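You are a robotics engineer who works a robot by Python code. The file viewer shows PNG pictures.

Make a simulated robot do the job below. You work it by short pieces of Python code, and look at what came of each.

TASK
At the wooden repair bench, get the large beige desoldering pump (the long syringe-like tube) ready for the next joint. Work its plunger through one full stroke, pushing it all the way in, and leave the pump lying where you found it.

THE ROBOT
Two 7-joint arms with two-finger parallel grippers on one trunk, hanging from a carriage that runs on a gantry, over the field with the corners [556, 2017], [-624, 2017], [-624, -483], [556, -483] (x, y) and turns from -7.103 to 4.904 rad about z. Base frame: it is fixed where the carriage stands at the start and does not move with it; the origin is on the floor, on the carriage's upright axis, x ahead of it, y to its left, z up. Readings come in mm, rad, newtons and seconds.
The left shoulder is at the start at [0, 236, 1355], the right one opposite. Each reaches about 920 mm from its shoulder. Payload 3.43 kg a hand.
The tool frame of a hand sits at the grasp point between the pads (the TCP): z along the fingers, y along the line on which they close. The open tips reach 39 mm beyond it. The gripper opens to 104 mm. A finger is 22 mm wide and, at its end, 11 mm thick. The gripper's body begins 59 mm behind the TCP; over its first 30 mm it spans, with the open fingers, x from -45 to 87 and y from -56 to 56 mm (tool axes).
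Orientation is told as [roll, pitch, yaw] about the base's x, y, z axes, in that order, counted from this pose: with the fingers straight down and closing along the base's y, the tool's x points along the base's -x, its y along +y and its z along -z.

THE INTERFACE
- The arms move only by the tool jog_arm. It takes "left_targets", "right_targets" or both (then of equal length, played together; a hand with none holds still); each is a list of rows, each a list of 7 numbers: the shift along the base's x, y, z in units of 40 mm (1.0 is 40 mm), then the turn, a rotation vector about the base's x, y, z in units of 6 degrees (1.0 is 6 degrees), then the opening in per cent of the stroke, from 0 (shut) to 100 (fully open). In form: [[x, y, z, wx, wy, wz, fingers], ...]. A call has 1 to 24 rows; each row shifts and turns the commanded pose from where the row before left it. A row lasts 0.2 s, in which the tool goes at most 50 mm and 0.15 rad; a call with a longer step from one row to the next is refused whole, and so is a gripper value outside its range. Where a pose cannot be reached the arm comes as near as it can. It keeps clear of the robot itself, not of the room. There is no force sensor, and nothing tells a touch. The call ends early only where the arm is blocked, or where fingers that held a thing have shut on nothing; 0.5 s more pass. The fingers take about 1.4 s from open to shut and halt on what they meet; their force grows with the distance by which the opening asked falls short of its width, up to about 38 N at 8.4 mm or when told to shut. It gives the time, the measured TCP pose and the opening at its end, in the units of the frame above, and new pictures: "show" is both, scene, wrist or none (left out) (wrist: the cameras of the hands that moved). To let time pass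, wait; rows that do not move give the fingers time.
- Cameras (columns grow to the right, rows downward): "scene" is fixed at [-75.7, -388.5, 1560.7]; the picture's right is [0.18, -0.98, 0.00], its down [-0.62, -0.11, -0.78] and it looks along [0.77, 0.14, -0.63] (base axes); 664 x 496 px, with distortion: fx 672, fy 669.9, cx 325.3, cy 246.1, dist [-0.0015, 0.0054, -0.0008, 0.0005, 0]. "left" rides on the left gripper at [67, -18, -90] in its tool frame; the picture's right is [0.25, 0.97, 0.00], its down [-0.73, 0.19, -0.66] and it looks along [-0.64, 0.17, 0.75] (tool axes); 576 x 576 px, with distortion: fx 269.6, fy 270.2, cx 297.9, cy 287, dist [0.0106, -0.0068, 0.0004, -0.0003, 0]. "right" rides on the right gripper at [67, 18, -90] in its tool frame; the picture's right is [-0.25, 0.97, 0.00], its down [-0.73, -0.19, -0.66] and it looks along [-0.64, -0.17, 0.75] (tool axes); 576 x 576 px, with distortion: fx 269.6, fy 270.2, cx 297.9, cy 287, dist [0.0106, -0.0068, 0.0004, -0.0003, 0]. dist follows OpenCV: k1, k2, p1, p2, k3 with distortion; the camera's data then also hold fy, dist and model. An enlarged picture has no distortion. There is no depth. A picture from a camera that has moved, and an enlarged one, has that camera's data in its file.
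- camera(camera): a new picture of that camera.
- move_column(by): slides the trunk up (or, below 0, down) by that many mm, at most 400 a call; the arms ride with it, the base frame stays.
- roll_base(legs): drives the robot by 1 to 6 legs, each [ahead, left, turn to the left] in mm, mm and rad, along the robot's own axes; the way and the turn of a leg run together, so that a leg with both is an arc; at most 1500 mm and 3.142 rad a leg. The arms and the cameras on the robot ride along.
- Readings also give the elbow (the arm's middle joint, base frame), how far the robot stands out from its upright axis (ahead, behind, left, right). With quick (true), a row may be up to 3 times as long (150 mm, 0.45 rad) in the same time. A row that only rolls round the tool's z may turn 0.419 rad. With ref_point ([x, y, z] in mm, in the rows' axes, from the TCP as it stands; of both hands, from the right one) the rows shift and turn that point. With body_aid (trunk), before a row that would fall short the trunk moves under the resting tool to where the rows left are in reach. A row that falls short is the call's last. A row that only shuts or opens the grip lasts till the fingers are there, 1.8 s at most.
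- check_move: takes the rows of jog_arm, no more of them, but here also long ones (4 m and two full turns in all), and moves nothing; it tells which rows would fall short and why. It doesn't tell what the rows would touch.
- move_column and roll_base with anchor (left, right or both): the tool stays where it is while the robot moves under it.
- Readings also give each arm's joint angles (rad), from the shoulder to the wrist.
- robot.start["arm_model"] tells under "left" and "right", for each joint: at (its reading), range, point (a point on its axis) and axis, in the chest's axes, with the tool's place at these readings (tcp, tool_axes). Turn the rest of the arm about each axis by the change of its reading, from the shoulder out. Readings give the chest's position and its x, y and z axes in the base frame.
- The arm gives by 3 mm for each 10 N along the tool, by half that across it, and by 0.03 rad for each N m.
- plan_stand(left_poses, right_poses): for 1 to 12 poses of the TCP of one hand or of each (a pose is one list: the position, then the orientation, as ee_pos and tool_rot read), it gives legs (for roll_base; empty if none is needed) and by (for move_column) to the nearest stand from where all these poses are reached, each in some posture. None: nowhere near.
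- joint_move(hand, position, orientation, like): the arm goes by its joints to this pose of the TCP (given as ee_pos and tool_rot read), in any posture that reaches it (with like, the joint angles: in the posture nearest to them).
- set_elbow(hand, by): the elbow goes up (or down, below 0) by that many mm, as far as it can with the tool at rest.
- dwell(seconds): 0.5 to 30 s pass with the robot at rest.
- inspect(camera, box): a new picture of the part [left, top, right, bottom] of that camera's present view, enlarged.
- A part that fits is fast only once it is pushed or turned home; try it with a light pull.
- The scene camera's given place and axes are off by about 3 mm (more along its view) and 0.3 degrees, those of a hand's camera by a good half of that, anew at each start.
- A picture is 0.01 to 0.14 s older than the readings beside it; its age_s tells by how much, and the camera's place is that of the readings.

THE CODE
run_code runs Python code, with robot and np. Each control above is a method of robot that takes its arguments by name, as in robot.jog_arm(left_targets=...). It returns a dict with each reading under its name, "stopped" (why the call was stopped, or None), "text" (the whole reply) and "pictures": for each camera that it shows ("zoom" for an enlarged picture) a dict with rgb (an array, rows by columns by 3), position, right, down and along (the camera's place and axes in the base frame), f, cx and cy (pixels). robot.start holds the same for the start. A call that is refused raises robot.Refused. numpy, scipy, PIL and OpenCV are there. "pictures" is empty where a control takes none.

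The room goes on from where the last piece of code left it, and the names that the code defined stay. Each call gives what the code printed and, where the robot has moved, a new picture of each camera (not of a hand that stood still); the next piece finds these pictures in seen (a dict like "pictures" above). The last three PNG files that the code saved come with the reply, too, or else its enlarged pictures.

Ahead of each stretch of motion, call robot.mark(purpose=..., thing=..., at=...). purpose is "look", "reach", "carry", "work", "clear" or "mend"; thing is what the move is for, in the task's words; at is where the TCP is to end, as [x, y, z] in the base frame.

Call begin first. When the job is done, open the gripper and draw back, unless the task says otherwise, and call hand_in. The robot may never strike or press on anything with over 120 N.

Request:
begin()

```text
The code runs in /workdir/runs/start0.
t: 0.0
left_ee_pos: [476.8, -3.5, 1149.8]
left_tool_rot: [0.0, 0.001, -0.001]
left_finger_gap: 104.0
left_joint angles: [-0.466, 0.119, 1.384, 0.559, 1.847, 2.861, 2.313]
left_elbow: [161.7, 154.7, 1222.0]
right_ee_pos: [355.7, -538.3, 1119.4]
right_tool_rot: [0.0, 0.0, 0.001]
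right_finger_gap: 104.2
right_joint angles: [0.705, -0.311, 1.588, 0.784, 1.847, 2.861, 1.141]
right_elbow: [89.6, -308.8, 1190.6]
trunk travel left (down, up): [-368.0, 272.0]
robot x, y, heading: [-0.7, -0.5, -0.002]
stands out: [540.0, 121.0, 331.0, 604.0]
chest position: [0.2, -0.6, 1355.0]
chest axes: [[1.0, 0.0, 0.0], [0.0, 1.0, 0.0], [0.0, 0.0, 1.0]]
at 0 s; pictures: scene, right, left
```

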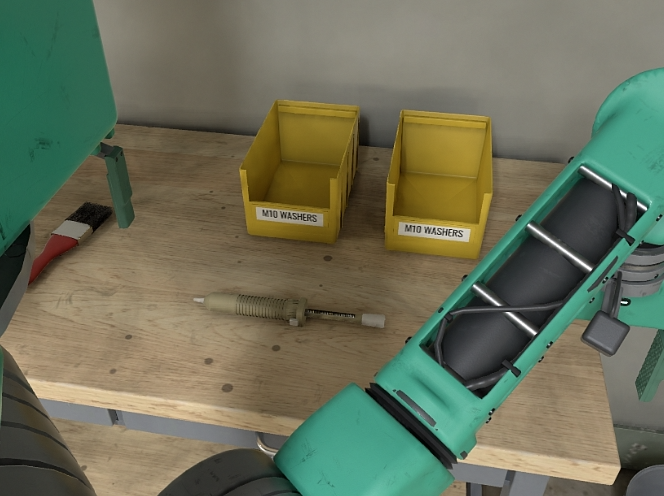

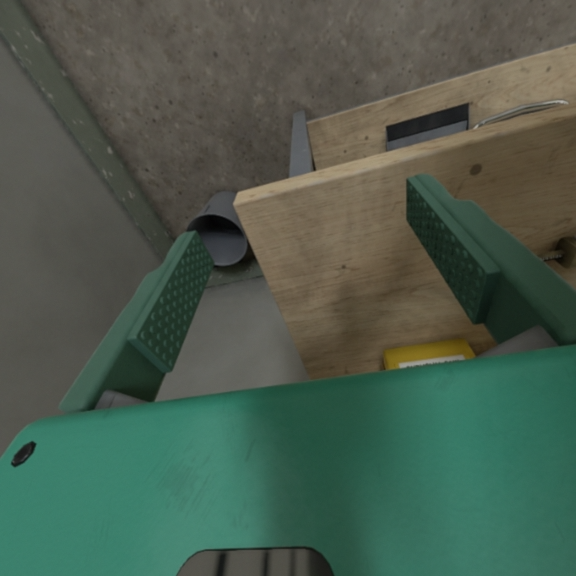

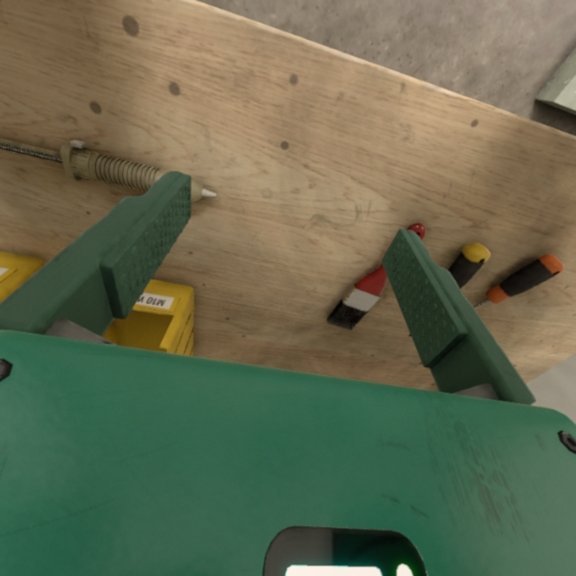

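```python
print(robot.start.keys())
for k,v in robot.start['pictures'].items():
    print(k,{a:b for a,b in v.items() if a!='rgb'})
print(robot.start['arm_model'])
z1=robot.inspect(camera='scene',box=[180,250,400,370])
z2=robot.inspect(camera='left',box=[0,90,230,260])
z3=robot.inspect(camera='right',box=[486,200,576,290])
for z in (z1,z2,z3): print({a:b for a,b in z['pictures']['zoom'].items() if a!='rgb'}, z['pictures']['zoom']['rgb'].shape)
```

```text
dict_keys(['stopped', 'text', 't', 'left_ee_pos', 'left_tool_rot', 'left_finger_gap', 'left_joint angles', 'left_elbow', 'right_ee_pos', 'right_tool_rot', 'right_finger_gap', 'right_joint angles', 'right_elbow', 'trunk travel left (down, up)', 'robot x, y, heading', 'stands out', 'chest position', 'chest axes', 'pictures', 'arm_model'])
scene {'position': array([ -75.7, -388.5, 1560.7]), 'right': array([ 0.1782, -0.984 ,  0.    ]), 'down': array([-0.6182, -0.112 , -0.778 ]), 'along': array([ 0.7656,  0.1387, -0.6282]), 'f': 672.0, 'cx': 325.3, 'cy': 246.1, 'fy': 669.9, 'dist': array([-0.0015,  0.0054, -0.0008,  0.0005,  0.    ]), 'model': 'radial', 'age_s': 0.094}
right {'position': array([ 288.9, -519.3, 1209. ]), 'right': array([2.512e-01, 9.679e-01, 4.000e-04]), 'down': array([ 0.7296, -0.1896,  0.6571]), 'along': array([ 0.6361, -0.1647, -0.7538]), 'f': 269.6, 'cx': 297.9, 'cy': 287.0, 'fy': 270.2, 'dist': array([ 0.0106, -0.0068,  0.0004, -0.0003,  0.    ]), 'model': 'radial', 'age_s': 0.092}
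left {'position': array([ 407.6,  -20.2, 1239.1]), 'right': array([-2.547e-01,  9.670e-01, -6.000e-04]), 'down': array([0.7281, 0.1923, 0.6579]), 'along': array([ 0.6364,  0.1671, -0.7531]), 'f': 269.6, 'cx': 297.9, 'cy': 287.0, 'fy': 270.2, 'dist': array([ 0.0106, -0.0068,  0.0004, -0.0003,  0.    ]), 'model': 'radial', 'age_s': 0.088}
{'left': {'at': [-0.46548, 0.11798, 1.38317, 0.55903, 1.84691, 2.8599, 2.31239], 'range': [[-1.8675, 1.8675], [-1.15192, 2.16421], [-0.45379, 1.65806], [0.03491, 2.56563], [-2.86234, 2.86234], [-2.86234, 2.86234], [-3.00197, 3.00197]], 'point': [[0.0, 235.9, 102.8], [0.0, 235.9, 0.0], [17.0, 227.4, -160.6], [163.5, 153.8, -134.4], [274.3, 98.1, -110.8], [476.3, -3.3, 9.6], [476.3, -3.3, -60.4]], 'axis': [[0.0, 0.0, 1.0], [-0.4489, -0.8936, 0.0], [-0.4489, -0.8936, 0.0], [-0.4489, -0.8936, 0.0], [-0.7887, 0.3962, -0.4702], [-0.6385, 0.5849, 0.5001], [-0.0001, 0.0, 1.0]], 'slides': [False, False, False, False, False, False, False], 'tcp': [476.3, -3.3, -204.9], 'tool_axes': [[-1.0, 0.0001, -0.0001], [0.0001, 1.0, 0.0], [0.0001, 0.0, -1.0]]}, 'right': {'at': [0.70529, -0.31137, 1.58877, 0.78313, 1.84726, 2.8599, 1.14197], 'range': [[-1.8675, 1.8675], [-1.15192, 2.16421], [-0.45379, 1.65806], [0.03491, 2.56563], [-2.86234, 2.86234], [-2.86234, 2.86234], [-3.00197, 3.00197]], 'point': [[0.0, -235.9, 102.8], [0.0, -235.9, 0.0], [-37.7, -203.8, -153.9], [88.4, -311.2, -164.8], [182.8, -391.5, -141.2], [354.9, -538.0, -20.7], [354.9, -538.0, -90.7]], 'axis': [[0.0, 0.0, -1.0], [-0.6482, -0.7614, 0.0], [-0.6482, -0.7614, 0.0], [-0.6482, -0.7614, 0.0], [0.6719, -0.572, 0.4704], [0.7876, -0.3602, -0.4999], [0.0004, -0.0001, -1.0]], 'slides': [False, False, False, False, False, False, False], 'tcp': [355.0, -538.1, -235.2], 'tool_axes': [[-1.0, 0.0002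, -0.0004], [0.0002, 1.0, -0.0001], [0.0004, -0.0001, -1.0]]}}
{'position': array([ -75.7, -388.5, 1560.7]), 'right': array([ 0.1782, -0.984 ,  0.    ]), 'down': array([-0.6182, -0.112 , -0.778 ]), 'along': array([ 0.7656,  0.1387, -0.6282]), 'f': 2027.8, 'cx': 438.5, 'cy': 55.3, 'age_s': 0.094} (498, 664, 3)
{'position': array([ 407.6,  -20.2, 1239.1]), 'right': array([-2.547e-01,  9.670e-01, -6.000e-04]), 'down': array([0.7281, 0.1923, 0.6579]), 'along': array([ 0.6364,  0.1671, -0.7531]), 'f': 672.6, 'cx': 744.6, 'cy': 567.4, 'age_s': 0.088} (576, 576, 3)
{'position': array([ 288.9, -519.3, 1209. ]), 'right': array([2.512e-01, 9.679e-01, 4.000e-04]), 'down': array([ 0.7296, -0.1896,  0.6571]), 'along': array([ 0.6361, -0.1647, -0.7538]), 'f': 1723.5, 'cx': -1198.9, 'cy': 555.7, 'age_s': 0.092} (576, 576, 3)
at 0 s; pictures: 002_zoom.png, 003_zoom.png, 004_zoom.png
```

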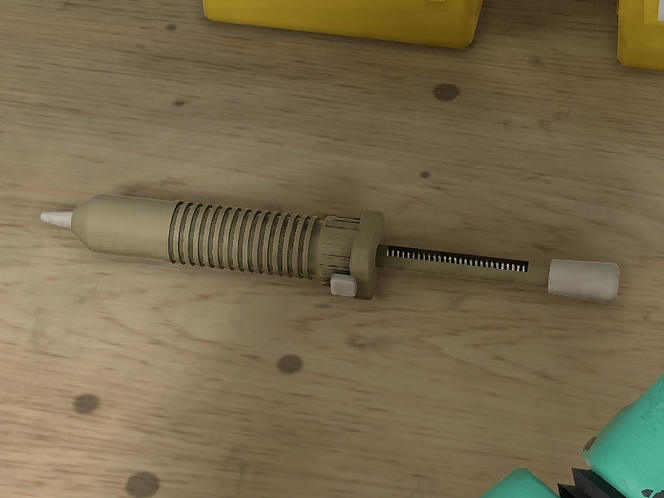

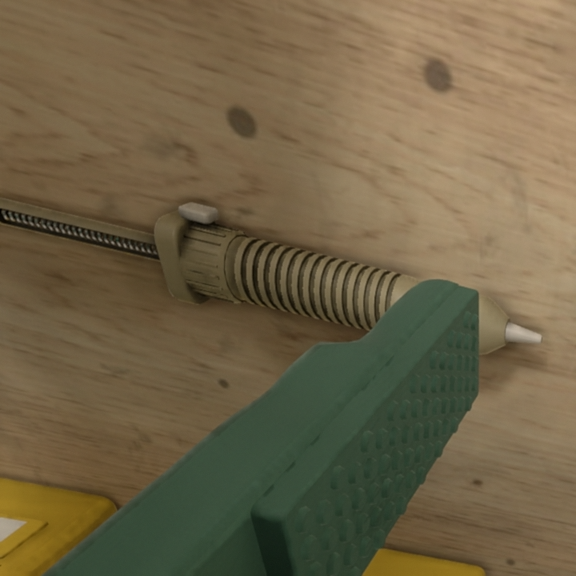

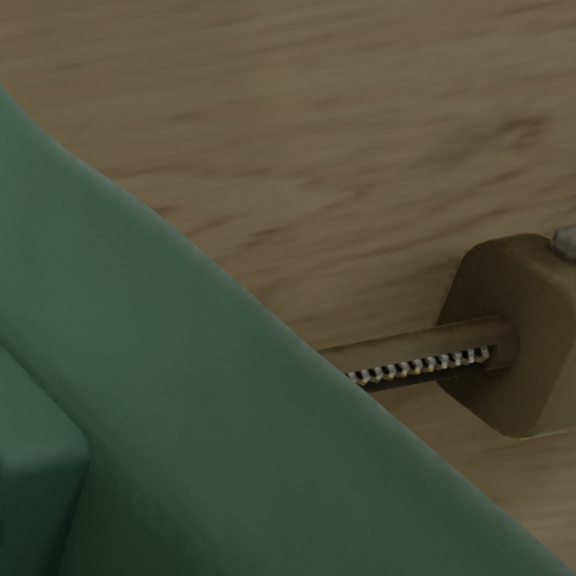

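```python
import cv2
from PIL import Image
def ray(p,u,v):
    if 'dist' in p and p.get('dist') is not None:
        K=np.array([[p['f'],0,p['cx']],[0,p.get('fy',p['f']),p['cy']],[0,0,1]])
        x,y=cv2.undistortPoints(np.array([[[u,v]]],float),K,np.array(p['dist']))[0,0]
    else:
        x=(u-p['cx'])/p['f']; y=(v-p['cy'])/p['f']
    d=x*np.array(p['right'])+y*np.array(p['down'])+np.array(p['along'])
    return np.array(p['position']),d/np.linalg.norm(d)
def tri(*rs):
    A=np.zeros((3,3));b=np.zeros(3)
    for o,d in rs:
        M=np.eye(3)-np.outer(d,d);A+=M;b+=M@o
    X=np.linalg.solve(A,b)
    return X,[round(float(np.linalg.norm(np.cross(X-o,d))),1) for o,d in rs]
def onz(p,u,v,z):
    o,d=ray(p,u,v);return o+d*(z-o[2])/d[2]
def proj(p,X):
    X=np.array(X,float)-p['position']
    x,y,z=X@p['right'],X@p['down'],X@p['along']
    return np.array([p['cx']+p['f']*x/z,p['cy']+p.get('fy',p['f'])*y/z])
np.set_printoptions(precision=1,suppress=True)
S=z1['pictures']['zoom'];L=z2['pictures']['zoom'];R=z3['pictures']['zoom']
for n,a,b in [('tip',(41,216),(542,338)),('knot1',(290,364),(242,122)),('knot2',(86,404),(438,74)),('dot',(425,174),(224,383)),('dot2',(179,103),(477,483)),('button',(343,284),(198,211)),('nozbase',(73,220),(507,332))]:
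    print(n,*tri(ray(S,*a),ray(L,*b)))
z4=robot.inspect(camera='scene',box=[280,280,392,350])
z5=robot.inspect(camera='scene',box=[185,270,297,340])
z6=robot.inspect(camera='left',box=[30,115,126,211])
```

```text
tip [564.4 -84.5 911.7] [1.1, 1.1]
knot1 [ 507.  -216.4  898.8] [0.9, 0.9]
knot2 [ 468.8 -135.5  898.8] [1.4, 1.4]
dot [ 639.6 -252.1  898.4] [0.4, 0.4]
dot2 [ 672.6 -119.3  896.5] [0.1, 0.1]
button [ 543.  -232.8  915.3] [0.9, 0.9]
nozbase [ 564.5 -100.7  912.6] [0.3, 0.3]
at 0 s; pictures: 005_zoom.png, 006_zoom.png, 007_zoom.png
```

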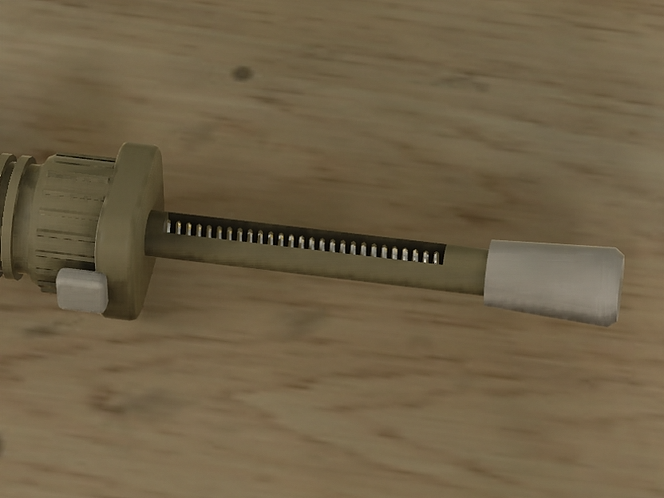

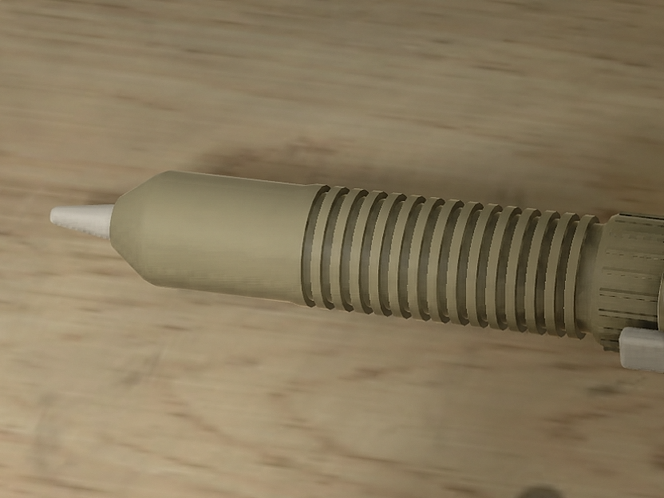

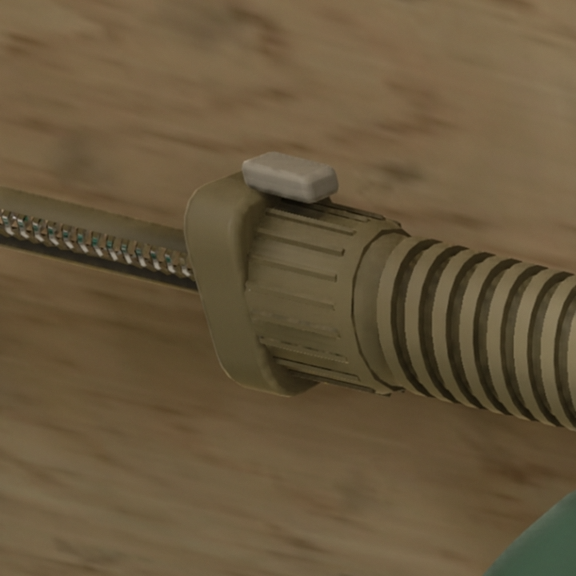

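```python
S4=z4['pictures']['zoom'];S5=z5['pictures']['zoom'];L6=z6['pictures']['zoom']
print('rod at flange',*tri(ray(S4,152,233),ray(R,507,343)))
print('slot end',*tri(ray(S4,167,222),ray(R,497,357)))
for z in (912,914,916,918):
    print(z)
    for n,p,uv in [('tip',S5,(51,215)),('noz',S5,(112,222)),('shoulder top',S5,(166,171)),('shoulder bot',S5,(157,286)),('ribstart top',S5,(318,184)),('ribstart bot',S5,(304,306)),('ribend top',S5,(595,215)),('ribend bot',S5,(580,337)),('rod fl',S4,(152,233)),('cap start',S4,(488,273)),('cap end',S4,(622,286)),('cap end top',S4,(617,247)),('cap end bot',S4,(610,326)),('fl top',S4,(140,144)),('fl bot',S4,(120,319))]:
        print('  ',n,onz(p,*uv,z))
sc=robot.start['pictures']['scene']
for n,uv in [('binL fl',(248,235)),('binL fr',(335,243)),('binR fl',(385,250)),('binR fr',(478,259)),('corner',(619,468)),('edge',(30,378)),('brush',(111,208))]:
    print(n,onz(sc,*uv,898))
```

```text
rod at flange [ 551.3 -248.5  930.9] [1.8, 1.8]
slot end [ 552.  -251.8  933.9] [1.5, 1.5]
912
   tip [565.  -85.1 912. ]
   noz [ 565.3 -100.   912. ]
   shoulder top [ 584.5 -107.1  912. ]
   shoulder bot [ 546.6 -117.   912. ]
   ribstart top [ 586.6 -144.2  912. ]
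   ribstart bot [ 546.4 -152.4  912. ]
   ribend top [ 587.9 -211.5  912. ]
   ribend bot [ 547.9 -217.2  912. ]
   rod fl [ 567.6 -244.6  912. ]
   cap start [ 568.6 -322.7  912. ]
   cap end [ 569.9 -353.3  912. ]
   cap end top [ 582.2 -350.8  912. ]
   cap end bot [ 556.9 -352.   912. ]
   fl top [ 596.4 -235.8  912. ]
   fl bot [ 539.3 -243.   912. ]
914
   tip [563.1 -86.  914. ]
   noz [ 563.3 -100.9  914. ]
   shoulder top [ 582.5 -108.   914. ]
   shoulder bot [ 544.7 -117.9  914. ]
   ribstart top [ 584.6 -144.9  914. ]
   ribstart bot [ 544.5 -153.1  914. ]
   ribend top [ 585.9 -212.   914. ]
   ribend bot [ 546.  -217.7  914. ]
   rod fl [ 565.6 -245.   914. ]
   cap start [ 566.6 -322.9  914. ]
   cap end [ 567.9 -353.4  914. ]
   cap end top [ 580.1 -350.9  914. ]
   cap end bot [ 554.9 -352.1  914. ]
   fl top [ 594.3 -236.3  914. ]
   fl bot [ 537.4 -243.5  914. ]
916
   tip [561.1 -86.9 916. ]
   noz [ 561.4 -101.8  916. ]
   shoulder top [ 580.5 -108.9  916. ]
   shoulder bot [ 542.8 -118.7  916. ]
   ribstart top [ 582.5 -145.7  916. ]
   ribstart bot [ 542.5 -153.8  916. ]
   ribend top [ 583.9 -212.6  916. ]
   ribend bot [ 544.1 -218.2  916. ]
   rod fl [ 563.6 -245.5  916. ]
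   cap start [ 564.6 -323.1  916. ]
   cap end [ 565.9 -353.5  916. ]
   cap end top [ 578.1 -351.   916. ]
   cap end bot [ 553.  -352.2  916. ]
   fl top [ 592.2 -236.7  916. ]
   fl bot [ 535.5 -243.9  916. ]
918
   tip [559.1 -87.9 918. ]
   noz [ 559.4 -102.7  918. ]
   shoulder top [ 578.4 -109.7  918. ]
   shoulder bot [ 540.9 -119.6  918. ]
   ribstart top [ 580.5 -146.4  918. ]
   ribstart bot [ 540.6 -154.5  918. ]
   ribend top [ 581.8 -213.1  918. ]
   ribend bot [ 542.2 -218.7  918. ]
   rod fl [ 561.6 -245.9  918. ]
   cap start [ 562.6 -323.3  918. ]
   cap end [ 563.9 -353.6  918. ]
   cap end top [ 576.1 -351.1  918. ]
   cap end bot [ 551.  -352.4  918. ]
   fl top [ 590.2 -237.2  918. ]
   fl bot [ 533.7 -244.4  918. ]
binL fl [ 737.8 -115.2  898. ]
binL fr [ 742.4 -255.9  898. ]
binR fl [ 739.  -335.5  898. ]
binR fr [ 742.5 -478.1  898. ]
corner [ 401.8 -634.1  898. ]
edge [403.5  77.4 898. ]
brush [768.4 132.4 898. ]
at 0 s; pictures: none, as the robot has not moved
```

```python
def plane(p,a,b):
    o,d1=ray(p,*a);_,d2=ray(p,*b);n=np.cross(d1,d2);return o,n/np.linalg.norm(n)
def hit(r,pl):
    o,d=r;po,n=pl;return o+d*((po-o)@n)/(d@n)
plS=plane(S,(41,216),(619,283))
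for n,p,uv in [('tip',L,(542,338)),('noz',L,(507,332)),('rib',L6,(560,346)),('ribend',L6,(415,314)),('rod',L6,(186,258)),('rod2',L6,(2,215)),('R rod',R,(507,343)),('R rod2',R,(350,368))]:
    print(n,hit(ray(p,*uv),plS))
z7=robot.inspect(camera='right',box=[480,205,576,301])
def overlay(p,pts,name,sc=1):
    im=np.ascontiguousarray(p['rgb']).copy()
    if sc!=1: im=cv2.resize(im,None,fx=sc,fy=sc,interpolation=cv2.INTER_CUBIC)
    for X in pts:
        u,v=(proj(p,X)+.5)*sc-.5
        cv2.circle(im,(int(round(u)),int(round(v))),3,(255,0,0),-1)
    Image.fromarray(im).save(name)
pts=[[564,y,914] for y in (-86,-101,-150,-215,-245,-323,-353)]
overlay(R,pts,'r.png');overlay(L,pts,'l.png');overlay(S,pts,'s.png')
```

```text
tip [561.2 -82.9 916.1]
noz [ 563.5 -100.1  914.1]
rib [ 561.4 -187.9  917.7]
ribend [ 562.3 -214.   917.2]
rod [ 561.7 -252.4  918.5]
rod2 [ 561.9 -282.5  918.7]
R rod [712.  -84.5 764.8]
R rod2 [ 638.4 -195.1  840.5]
at 0 s; pictures: r.png, l.png, s.png
```

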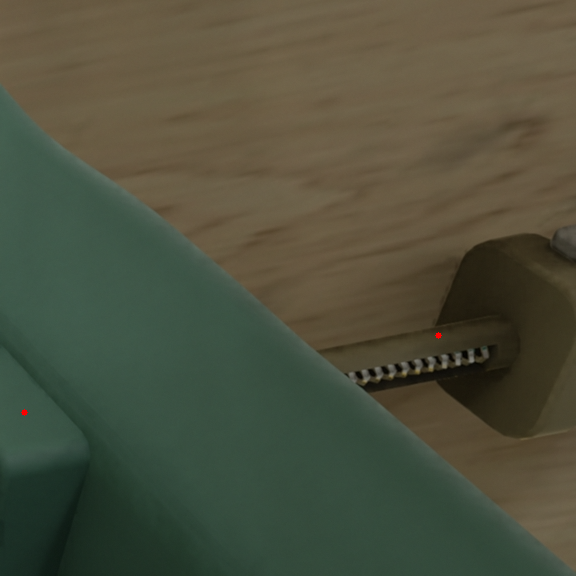

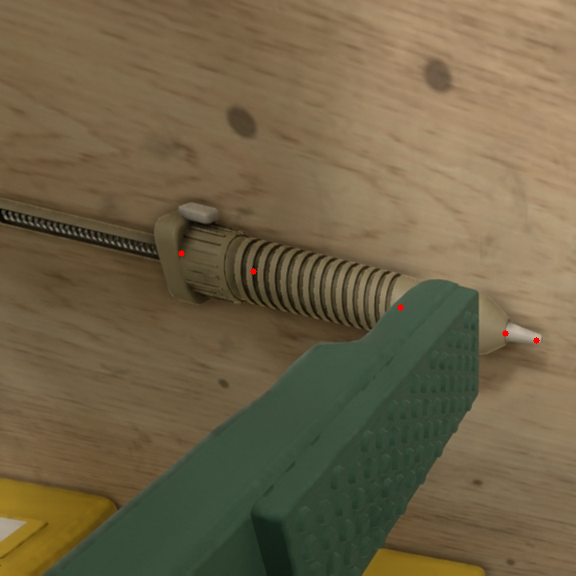

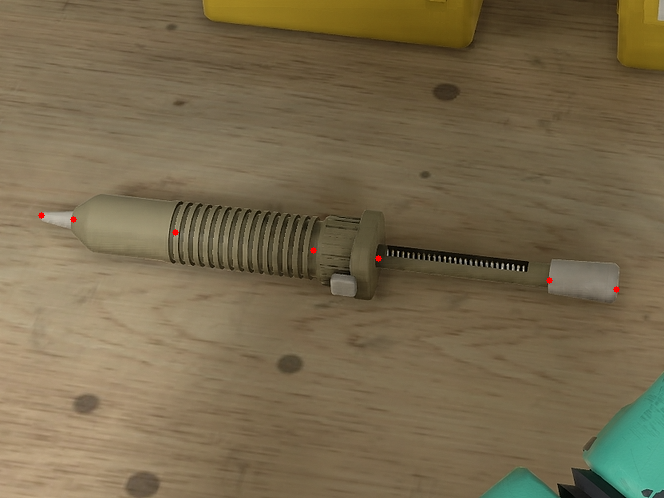

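```python
from scipy.spatial.transform import Rotation as Rot
f1=robot.inspect(camera='scene',box=[60,130,200,235])
f2=robot.inspect(camera='right',box=[386,160,576,350])
f3=robot.inspect(camera='right',box=[40,215,250,425])
def row(dp,dw=(0,0,0),g=100): return [*(np.array(dp)/40),*(np.array(dw)/6),g]
l0=np.array(robot.start['left_ee_pos']);r0=np.array(robot.start['right_ee_pos'])
lt=[row(np.array([562,-160,1010])-l0,(0,0,-90),60),row((0,0,-69),g=60),row((0,0,0),g=30)]
rt=[row(np.array([563,-385,1010])-r0,(0,0,0),0),row((0,0,-65),g=0),row((0,98,0),g=0)]
print(robot.check_move(left_targets=lt,right_targets=rt)['text'])
```

```text
left hand would fall short: row 2, 3 (row 2: the arm is stretched; short by 30.0 mm and 0.0 rad; the last pose is in reach with the trunk moved by -50.0 mm; with body_aid the robot looks for a place from which the rows are in reach)
at 0 s; pictures: scene, 009_zoom.png, 010_zoom.png, 011_zoom.png
```

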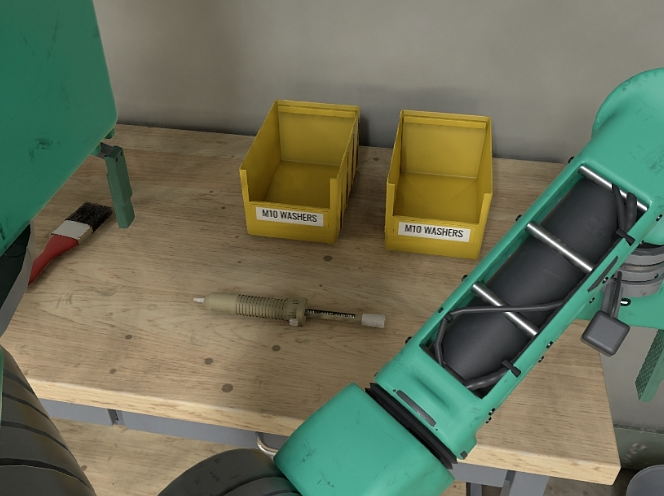

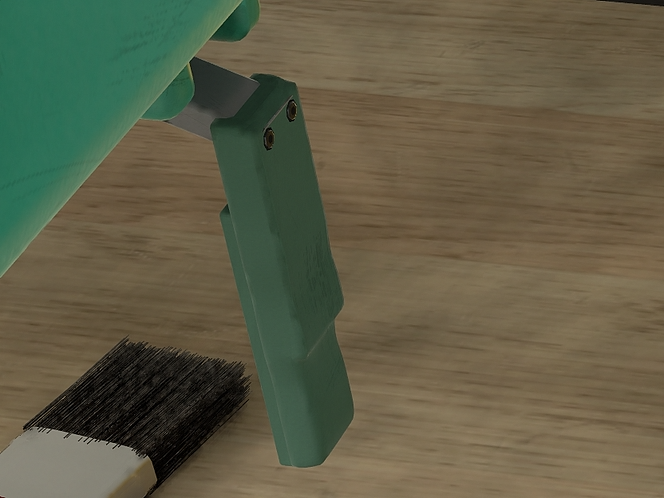

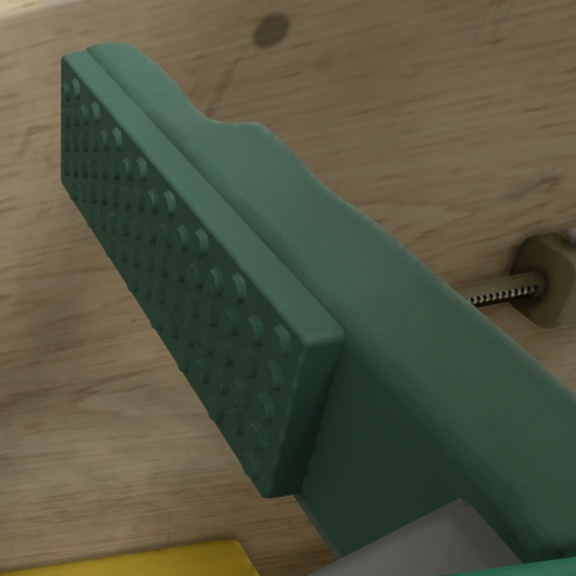

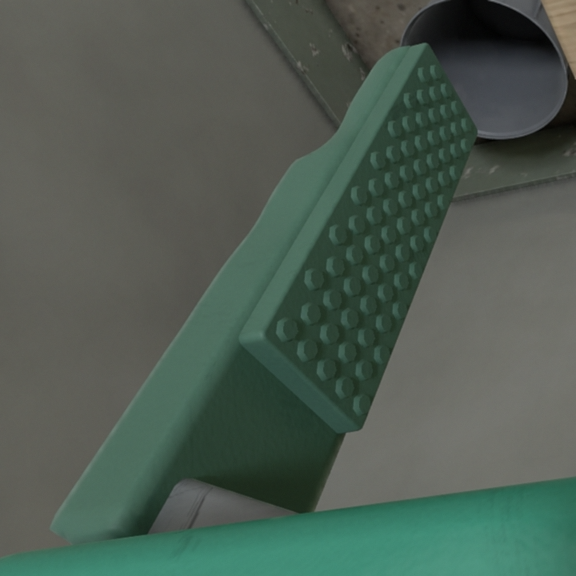

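```python
F2=f2['pictures']['zoom'];F3=f3['pictures']['zoom'];F1=f1['pictures']['zoom']
pl=(r0+[-10,0,0],np.array([1.,0,0]))
for uv in [(63,57),(85,50),(105,43),(135,46),(175,80),(208,117),(230,123),(260,123),(295,152),(325,185),(400,245),(570,405),(305,342),(343,335)]:
    print(uv,hit(ray(F2,*uv),pl)-r0)
def rv(Ra,Rb): return np.degrees((Rb*Ra.inv()).as_rotvec())
I=Rot.identity()
for lean in (10,15,20,25,30):
    RL=Rot.from_euler('x',-lean,degrees=True)*Rot.from_euler('z',-90,degrees=True)
    zt=RL.apply([0,0,-1])
    tcp=np.array([562,-175,916])-zt*25
    lt=[row(tcp-zt*70-l0,rv(I,RL),60),row(zt*70,g=60),row((0,0,0),g=30)]
    print(lean,zt.round(2).tolist(),tcp,robot.check_move(left_targets=lt,right_targets=rt)['text'])
print(robot.plan_stand(left_poses=[[562,-165,941,0,0,-1.571]],right_poses=[[563,-385,945,0,0,0],[563,-287,945,0,0,0]])['text'])
```

```text
(63, 57) [-10.   57.5 -40.3]
(85, 50) [-10.   61.  -40.9]
(105, 43) [-10.   64.3 -41.6]
(135, 46) [-10.   67.4 -37.9]
(175, 80) [-10.   67.8 -23.9]
(208, 117) [-10.   67.1 -11.8]
(230, 123) [-10.   68.6  -9.1]
(260, 123) [-10.   71.3  -7.5]
(295, 152) [-10.   71.4   0.7]
(325, 185) [-10.   70.7   8.4]
(400, 245) [-10.   71.1  20.9]
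(570, 405) [-10.   70.2  43.6]
(305, 342) [-10.   57.3  31.7]
(343, 335) [-10.   60.5  31.7]
10 [0.0, -0.17, -0.98] [ 562.  -170.7  940.6] every row is in reach
15 [0.0, -0.26, -0.97] [ 562.  -168.5  940.1] every row is in reach
20 [-0.0, -0.34, -0.94] [ 562.  -166.4  939.5] left hand would fall short: row 2, 3 (row 2: joint 5 at its end (1 is at the shoulder); short by 34.0 mm and 0.0 rad; another posture of the arm reaches the last pose; with body_aid the robot looks for a place from which the rows are in reach)
25 [0.0, -0.42, -0.91] [ 562.  -164.4  938.7] left hand would fall short: row 1, 2, 3 (row 1: joint 5 at its end (1 is at the shoulder); short by 8.0 mm and 0.052 rad; another posture of the arm reaches the last pose; with body_aid the robot looks for a place from which the rows are in reach)
30 [0.0, -0.5, -0.87] [ 562.  -162.5  937.7] left hand would fall short: row 1, 2, 3 (row 1: joint 5 at its end (1 is at the shoulder); short by 29.0 mm and 0.227 rad; another posture of the arm reaches the last pose; with body_aid the robot looks for a place from which the rows are in reach)
legs: [[150.0, -75.0, 0.0]]
by: 0.0
at 0 s; pictures: scene
```

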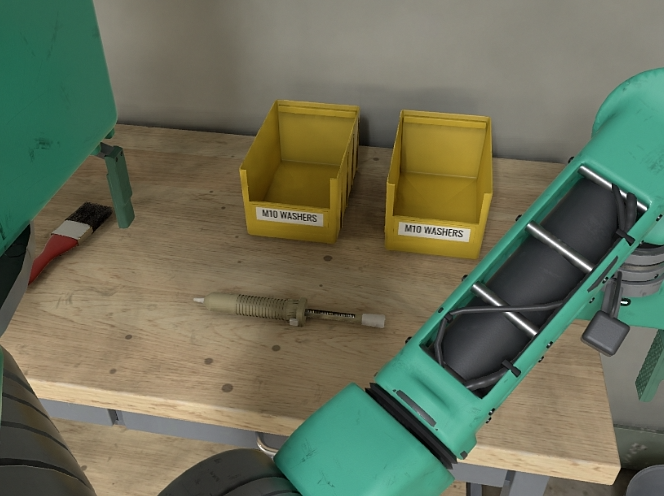

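```python
for uv in [(428,44),(410,46),(385,55),(340,128),(295,162),(262,335),(240,335)]:
    print(uv,hit(ray(F3,*uv),pl)-r0)
for lean in (10,12,14):
    RL=Rot.from_euler('x',-lean,degrees=True)*Rot.from_euler('z',-90,degrees=True)
    zt=RL.apply([0,0,-1])
    for off in [(0,0,0),(6,-6,-4),(-6,6,3),(10,-10,-5)]:
        tcp=np.array([562,-170,916])-zt*25+off
        lt=[row(tcp-zt*70-l0,rv(I,RL),60),row(zt*70,g=60),row((0,0,0),g=30)]
        rt=[row(np.array([563,-385,1010])-r0,(0,0,0),0),row((0,0,-65),g=0),row((0,110,0),g=0)]
        print(lean,off,robot.check_move(left_targets=lt,right_targets=rt)['text'])
```

```text
(428, 44) [-10.  -52.2 -39.8]
(410, 46) [-10.  -56.4 -40.9]
(385, 55) [-10.  -61.5 -39.6]
(340, 128) [-10.  -61.1 -14.9]
(295, 162) [-10.  -66.3  -7.1]
(262, 335) [-10.  -52.4  31.7]
(240, 335) [-10.  -55.9  31. ]
10 (0, 0, 0) every row is in reach
10 (6, -6, -4) every row is in reach
10 (-6, 6, 3) every row is in reach
10 (10, -10, -5) left hand would fall short: row 2, 3 (row 2: joint 5 at its end (1 is at the shoulder); short by 18.0 mm and 0.0 rad; the last pose is in reach with the trunk moved by -50.0 mm; with body_aid the robot looks for a place from which the rows are in reach)
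12 (0, 0, 0) every row is in reach
12 (6, -6, -4) every row is in reach
12 (-6, 6, 3) every row is in reach
12 (10, -10, -5) left hand would fall short: row 2, 3 (row 2: joint 5 at its end (1 is at the shoulder); short by 10.0 mm and 0.0 rad; the last pose is in reach with the trunk moved by -50.0 mm; with body_aid the robot looks for a place from which the rows are in reach)
14 (0, 0, 0) every row is in reach
14 (6, -6, -4) every row is in reach
14 (-6, 6, 3) every row is in reach
14 (10, -10, -5) left hand would fall short: row 2, 3 (row 2: joint 5 at its end (1 is at the shoulder); short by 12.0 mm and 0.0 rad; another posture of the arm reaches the last pose; with body_aid the robot looks for a place from which the rows are in reach)
at 0 s; pictures: scene
```

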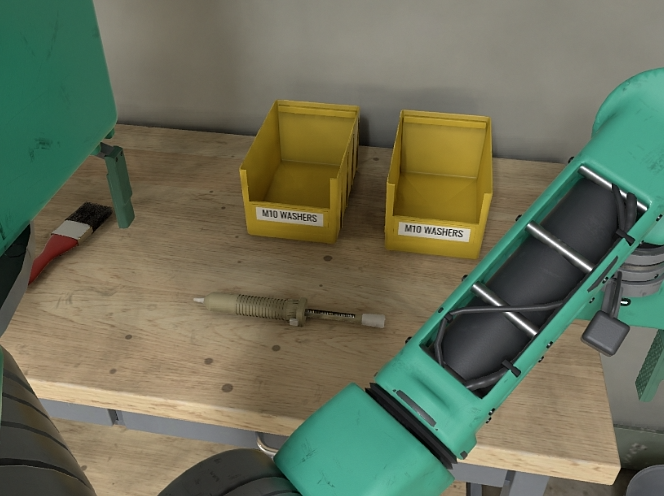

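```python
def prof(n,ramp=2):
    w=np.ones(n)
    for i in range(min(ramp,n//2)):
        w[i]=w[-1-i]=(i+1)/(ramp+1)
    return w/w.sum()
def seg(dp,dw,g,n,ramp=2):
    return [row(np.array(dp,float)*w,np.array(dw,float)*w,g) for w in prof(n,ramp)]
RL=Rot.from_euler('x',-12,degrees=True)*Rot.from_euler('z',-90,degrees=True)
zt=RL.apply([0,0,-1])
Lg=np.array([562,-166,916])-zt*26
Lpre=Lg-zt*60
Rpre=np.array([563,-385,1000.])
lt=seg(Lpre-l0,rv(I,RL),60,14);rt=seg(Rpre-r0,(0,0,0),0,14)
c=robot.check_move(left_targets=lt,right_targets=rt)['text'];print(c)
if 'every row' in c:
    robot.mark(purpose='reach',thing='desoldering pump',at=Lg.tolist())
    m1=robot.jog_arm(left_targets=lt,right_targets=rt)
    print(m1['text']);print(Lpre,Rpre)
```

```text
every row is in reach
t: 3.4
left_ee_pos: [561.0, -148.3, 999.6]
left_tool_rot: [0.004, -0.212, -1.572]
left_finger_gap: 61.9
left_joint angles: [-0.545, 0.752, 0.515, 0.372, 2.737, 1.847, 1.531]
left_elbow: [234.3, 91.4, 1220.9]
right_ee_pos: [562.4, -383.1, 999.7]
right_tool_rot: [0.0, -0.002, -0.001]
right_finger_gap: 0.0
right_joint angles: [0.258, 0.271, 0.897, 0.63, 2.334, 2.251, 2.077]
right_elbow: [199.3, -287.3, 1164.9]
left joints allow a turn about the tool's z of: [4.538, -1.396]
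right joints allow a turn about the tool's z of: [1.047, -5.236]
trunk travel left (down, up): [-368.0, 272.0]
robot x, y, heading: [-0.7, -0.5, -0.002]
stands out: [625.0, 100.0, 333.0, 444.0]
chest position: [0.8, 0.5, 1351.7]
chest axes: [[1.0, 0.0, -0.0001], [0.0, 1.0, 0.0001], [0.0001, -0.0001, 1.0]]
[ 562.  -148.1 1000.1] [ 563. -385. 1000.]
at 3 s; pictures: scene, right, left
```

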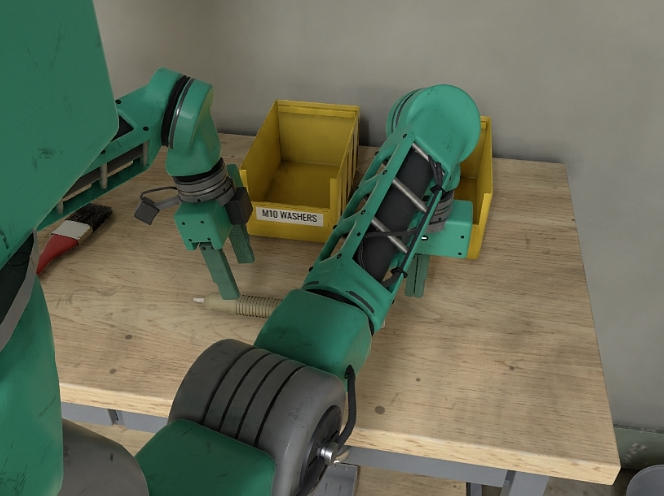

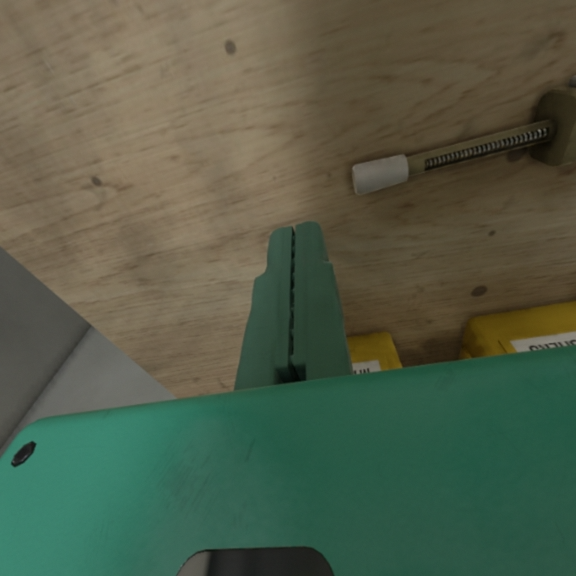

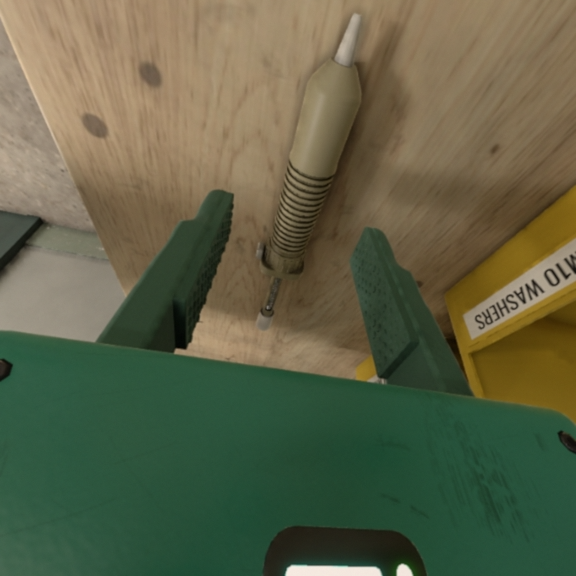

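```python
P1=dict(seen)
a1=robot.inspect(camera='left',box=[220,225,335,340])['pictures']['zoom']
a2=robot.inspect(camera='left',box=[230,0,430,200])['pictures']['zoom']
a3=robot.inspect(camera='right',box=[340,50,576,286])['pictures']['zoom']
L0=robot.start['pictures']['left'];R0=robot.start['pictures']['right']
print('tip',*tri(ray(P1['left'],357,15),ray(L,542,338),ray(S,41,216)))
print('dot2',*tri(ray(P1['left'],495,149),ray(L,477,483),ray(S,179,103)))
print('knot2',*tri(ray(P1['left'],150,74),ray(L,438,74),ray(S,86,404)))
print('dot',*tri(ray(P1['right'],492,233),ray(L,224,383),ray(S,425,174)))
print('cap',*tri(ray(P1['right'],381,174),ray(P1['left'],264,322),ray(S,584,280)))
```

```text
tip [564.2 -82.8 911.1] [3.3, 1.2, 2.6]
dot2 [ 675.1 -118.   893.4] [2.5, 2.2, 0.7]
knot2 [ 468.5 -133.6  897.9] [3.8, 1.2, 3.1]
dot [ 636.6 -249.9  903.3] [3.1, 1.3, 3.3]
cap [ 562.9 -334.9  920.4] [4.0, 0.1, 4.0]
at 3 s; pictures: 037_zoom.png, 038_zoom.png, 039_zoom.png
```

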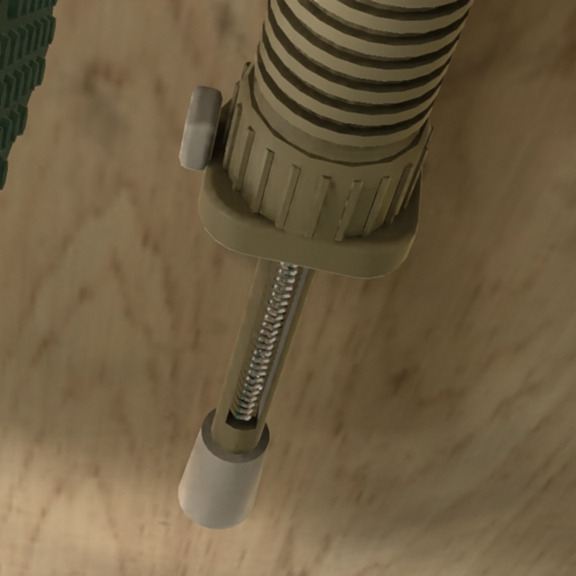

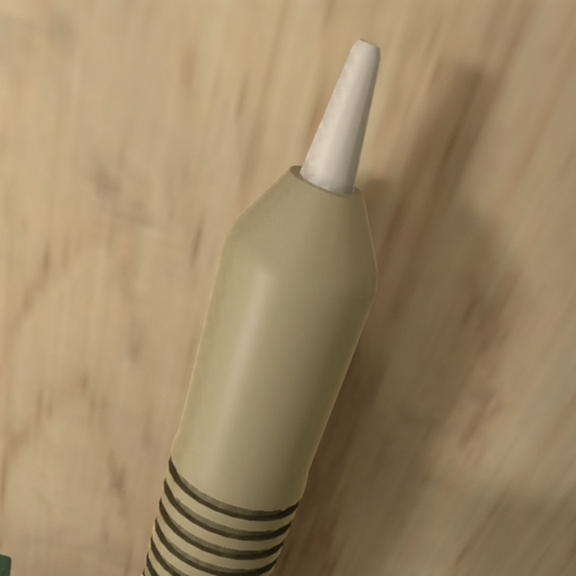

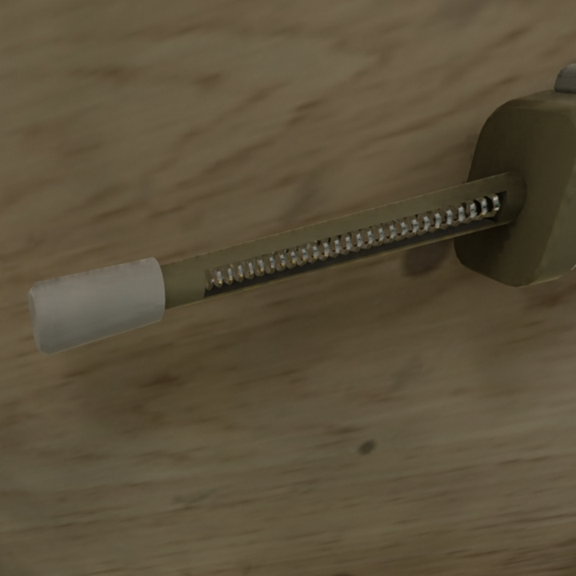

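```python
print('tip',*tri(ray(a2,368,44),ray(L,542,338)))
print('noz',*tri(ray(a2,327,180),ray(L,507,332)))
print('dot2',*tri(ray(P1['left'],495,149),ray(L,477,483)))
print('knot2',*tri(ray(P1['left'],150,74),ray(L,438,74)))
print('knot3',*tri(ray(P1['left'],95,125),ray(L0,131,26)))
print('dot',*tri(ray(a3,367,447),ray(L,224,383)))
print('capstart',*tri(ray(a3,160,288),ray(a1,236,434)))
print('capend',*tri(ray(a3,36,319),ray(a1,215,497)))
print('slot end',*tri(ray(a3,205,280),ray(a1,242,422)))
print('rod fl',*tri(ray(a3,515,197),ray(R,507,343)))
plL=plane(P1['left'],(357.5,15),(263.5,324))
for n,p,uv in [('rod fl',a3,(515,197)),('capstart',a3,(160,288)),('capend',a3,(36,319)),('rib',L6,(560,346)),('ribend',L6,(415,314)),('rod',L6,(186,258)),('rod2',L6,(2,215))]:
    print(n,hit(ray(p,*uv),plL))
for uv in [(171,458),(303,500)]: print(onz(a2,*uv,915))
for uv in [(262,55),(440,90)]: print(onz(a1,*uv,917))
# finger tips, as the cameras see them, in tool axes
def toolR(rot): return Rot.from_euler('xyz',rot).as_matrix()@np.diag([-1,1,-1])
T=toolR(m1['left_tool_rot']);tc=np.array(m1['left_ee_pos'])
for uv in [(233,194),(365,228)]:
    print('L tip',T.T@(hit(ray(P1['left'],*uv),(tc+T[:,2]*39,T[:,2]))-tc))
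T=toolR(m1['right_tool_rot']);tc=np.array(m1['right_ee_pos'])
for uv in [(272,230),(294,226),(318,222)]:
    print('R tip',T.T@(hit(ray(P1['right'],*uv),(tc+T[:,2]*39,T[:,2]))-tc))
```

```text
tip [562.7 -81.2 914. ] [2.1, 2.1]
noz [563.  -97.3 915.3] [2.5, 2.5]
dot2 [ 703.9 -129.1  854.8] [2.3, 2.3]
knot2 [ 467.5 -132.2  898.2] [2.3, 2.3]
knot3 [ 429.5 -168.8  898.7] [2.3, 2.3]
dot [ 636.2 -247.9  904.9] [1.3, 1.3]
capstart [ 564.  -315.5  918.6] [0.9, 0.9]
capend [ 563.9 -346.4  917.9] [1.0, 1.0]
slot end [ 563.9 -305.7  921.4] [0.8, 0.8]
rod fl [ 564.8 -236.2  919.2] [0.4, 0.4]
rod fl [ 561.8 -242.6  927. ]
capstart [ 562.2 -317.6  925.5]
capend [ 562.5 -347.2  924.2]
rib [ 563.5 -190.2  913.3]
ribend [ 563.3 -215.3  915.1]
rod [ 563.5 -255.1  914.7]
rod2 [ 563.4 -285.1  915.6]
[ 549.3 -145.6  915. ]
[ 578.6 -146.9  915. ]
[ 549.8 -206.8  917. ]
[ 577.9 -205.8  917. ]
L tip [ 10.1 -36.6  39. ]
L tip [ 9.4 32.7 39. ]
R tip [ -0.6 -14.4  39. ]
R tip [-1.3 -2.3 39. ]
R tip [-2.3 10.5 39. ]
at 3 s; pictures: none, as the robot has not moved
```

```python
b1=robot.inspect(camera='scene',box=[370,215,482,305])['pictures']['zoom']
b2=robot.inspect(camera='scene',box=[150,195,310,325])['pictures']['zoom']
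b3=robot.inspect(camera='left',box=[130,160,460,400])['pictures']['zoom']
TR=toolR(m1['right_tool_rot']);tr=np.array(m1['right_ee_pos'])
TL=toolR(m1['left_tool_rot']);tl=np.array(m1['left_ee_pos'])
overlay(b1,[tr+TR@[11,0,z] for z in (18,39)],'b1.png')
overlay(b2,[tl+TL@[x,y,39] for x in (-11,11) for y in (-42,31)],'b2.png')
overlay(b3,[tl+TL@[x,y,z] for x in (-11,11) for y in (-33,33) for z in (39,-31.7)],'b3.png')
```

```text
at 3 s; pictures: b1.png, b2.png, b3.png
```

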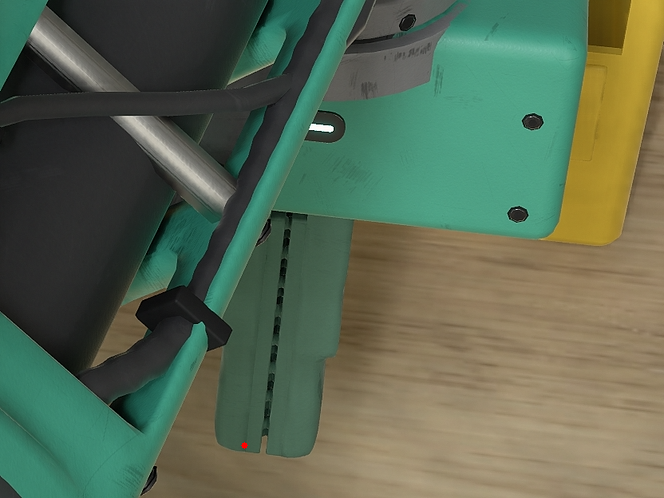

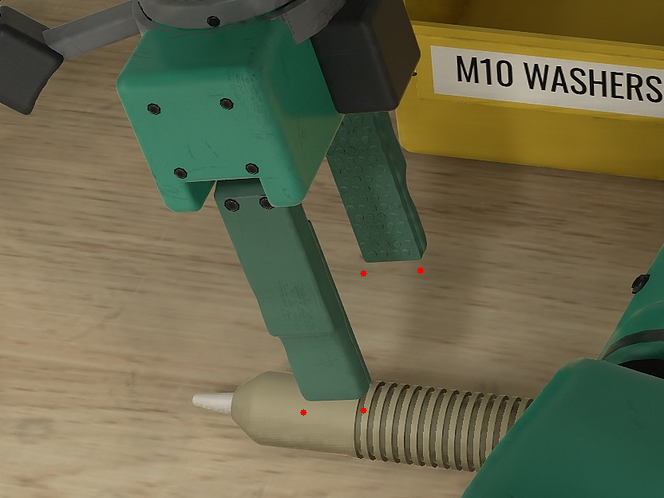

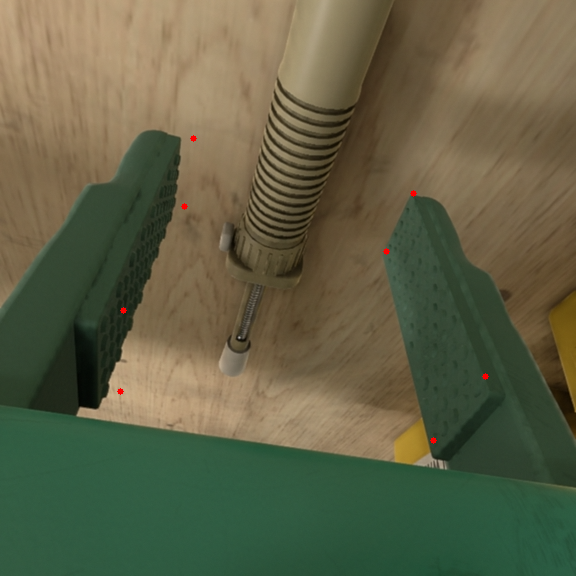

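```python
def intool(p,uv,T,t,x=10):
    return T.T@(hit(ray(p,*uv),(t+T[:,0]*x,T[:,0]))-t)
for uv in [(98,322),(497,398),(180,138),(413,197)]: print('L62',intool(b3,uv,TL,tl))
for uv in [(100,406),(441,459),(386,254)]: print('L62 far',intool(b3,uv,TL,tl,-10))
T0=toolR(robot.start['left_tool_rot'])
for uv in [(112,269),(458,333),(191,177),(400,230)]: print('L104',intool(L0,uv,T0,l0))
print(TL.T@(b3['position']-tl),T0.T@(L0['position']-l0))
b4=robot.inspect(camera='right',box=[200,210,390,400])['pictures']['zoom']
print(TR.T@(b4['position']-tr))
```

```text
L62 [ 10.  -36.1 -34.5]
L62 [ 10.   34.6 -35.7]
L62 [ 10.  -36.5  39.4]
L62 [10.  33.2 38.3]
L62 far [-10.  -35.4 -36.4]
L62 far [-10.   33.  -36.9]
L62 far [-10.   32.2  35.7]
L104 [ 10.  -56.3 -27.5]
L104 [ 10.   58.5 -26.8]
L104 [ 10.  -56.   47.3]
L104 [10.  58.7 47.3]
[ 68.4 -18.9 -89.1] [ 69.3 -16.8 -89.2]
[ 65.3  17.1 -90.2]
at 3 s; pictures: 043_zoom.png
```

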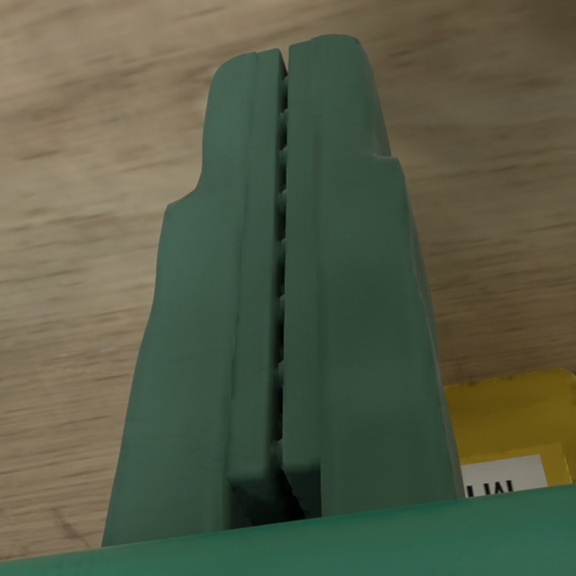

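```python
def mount(p,T,hand):
    q=dict(p);q['position']=np.array([67,-18 if hand=='L' else 18,-90.])
    for k in ('right','down','along'): q[k]=T.T@p[k]
    return q
def onx(q,uv,x): return hit(ray(q,*uv),(np.array([x,0,0.]),np.array([1.,0,0])))
TR0=toolR(robot.start['right_tool_rot'])
for x in (11,):
    for uv in [(98,322),(497,398),(180,138),(413,197)]: print('L62',onx(mount(b3,TL,'L'),uv,x))
    for uv in [(100,406),(441,459),(386,254)]: print('L62 far',onx(mount(b3,TL,'L'),uv,-x))
    for uv in [(112,269),(458,333),(191,177),(400,230)]: print('L104',onx(mount(L0,T0,'L'),uv,x))
    for p,uv in [(F2,(63,57)),(F2,(305,342)),(F3,(428,44)),(F3,(262,335))]: print('R104',onx(mount(p,TR0,'R'),uv,x))
    for uv in [(285,46),(275,473),(212,75),(362,42),(198,190),(166,207),(400,160)]: print('R0',onx(mount(b4,TR,'R'),uv,x))
print('TCP from cameras',b3['position']-TL@[67,-18,-90],tl,Lpre)
print('TCP from cameras',b4['position']-TR@[67,18,-90],tr,Rpre)
print(L0['position']-T0@[67,-18,-90],l0, R0['position']-TR0@[67,18,-90],r0)
```

```text
L62 [ 11.  -34.4 -37.7]
L62 [ 11.   33.4 -38.8]
L62 [ 11.  -34.8  33.2]
L62 [11.  32.  32.1]
L62 far [-11.  -34.3 -37.6]
L62 far [-11.   33.7 -38.1]
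L62 far [-11.   32.9  34.2]
L104 [ 11.  -55.3 -31.7]
L104 [ 11.   53.1 -31. ]
L104 [ 11.  -55.1  39. ]
L104 [11.  53.3 39. ]
R104 [11.  55.9 38. ]
R104 [ 11.   55.7 -33. ]
R104 [ 11.  -52.3  37.7]
R104 [ 11.  -52.6 -32.8]
R0 [11.   1.7 19.6]
R0 [ 11.    1.5 -52.5]
R0 [11.  -9.4 16. ]
R0 [11.  13.  15.3]
R0 [ 11.   -9.  -11.6]
R0 [ 11.  -12.8 -13.6]
R0 [ 11.   15.6 -14.1]
TCP from cameras [ 560.1 -147.1  998.4] [ 561.  -148.3  999.6] [ 562.  -148.1 1000.1]
TCP from cameras [ 564.1 -384.   999.9] [ 562.4 -383.1  999.7] [ 563. -385. 1000.]
[ 474.5   -2.3 1149. ] [ 476.8   -3.5 1149.8] [ 355.9 -537.2 1119. ] [ 355.7 -538.3 1119.4]
at 3 s; pictures: none, as the robot has not moved
```

```python
Lg=np.array([565.8,-159.3,933.0]);Rs=np.array([563.5,-371,924.5])
lt=seg(Lg-Lpre,(0,0,0),43,7);rt=seg(Rs-Rpre,(0,0,0),0,7)
c=robot.check_move(left_targets=lt+[row((0,0,0),g=28)],right_targets=rt+[row((0,95,0),g=0)])['text'];print(c)
if 'every row' in c:
    robot.mark(purpose='reach',thing='desoldering pump',at=Lg.tolist())
    m2=robot.jog_arm(left_targets=lt,right_targets=rt)
    print(m2['text'])
```

```text
every row is in reach
t: 5.2
left_ee_pos: [565.2, -158.5, 931.7]
left_tool_rot: [-0.002, -0.212, -1.572]
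left_finger_gap: 44.2
left_joint angles: [-0.555, 0.969, 0.18, 0.291, 2.855, 1.59, 1.62]
left_elbow: [250.3, 80.3, 1227.6]
right_ee_pos: [563.1, -370.3, 924.9]
right_tool_rot: [0.0, -0.003, -0.003]
right_finger_gap: 0.0
right_joint angles: [0.236, 0.276, 0.728, 0.661, 2.457, 2.044, 2.222]
right_elbow: [195.1, -282.7, 1137.9]
left joints allow a turn about the tool's z of: [4.538, -1.396]
right joints allow a turn about the tool's z of: [0.873, -5.236]
trunk travel left (down, up): [-368.0, 272.0]
robot x, y, heading: [-0.7, -0.5, -0.002]
stands out: [626.0, 99.0, 333.0, 433.0]
chest position: [1.0, 0.4, 1351.7]
chest axes: [[1.0, 0.0, 0.0001], [0.0, 1.0, 0.0], [-0.0001, 0.0, 1.0]]
at 5 s; pictures: scene, right, left
```

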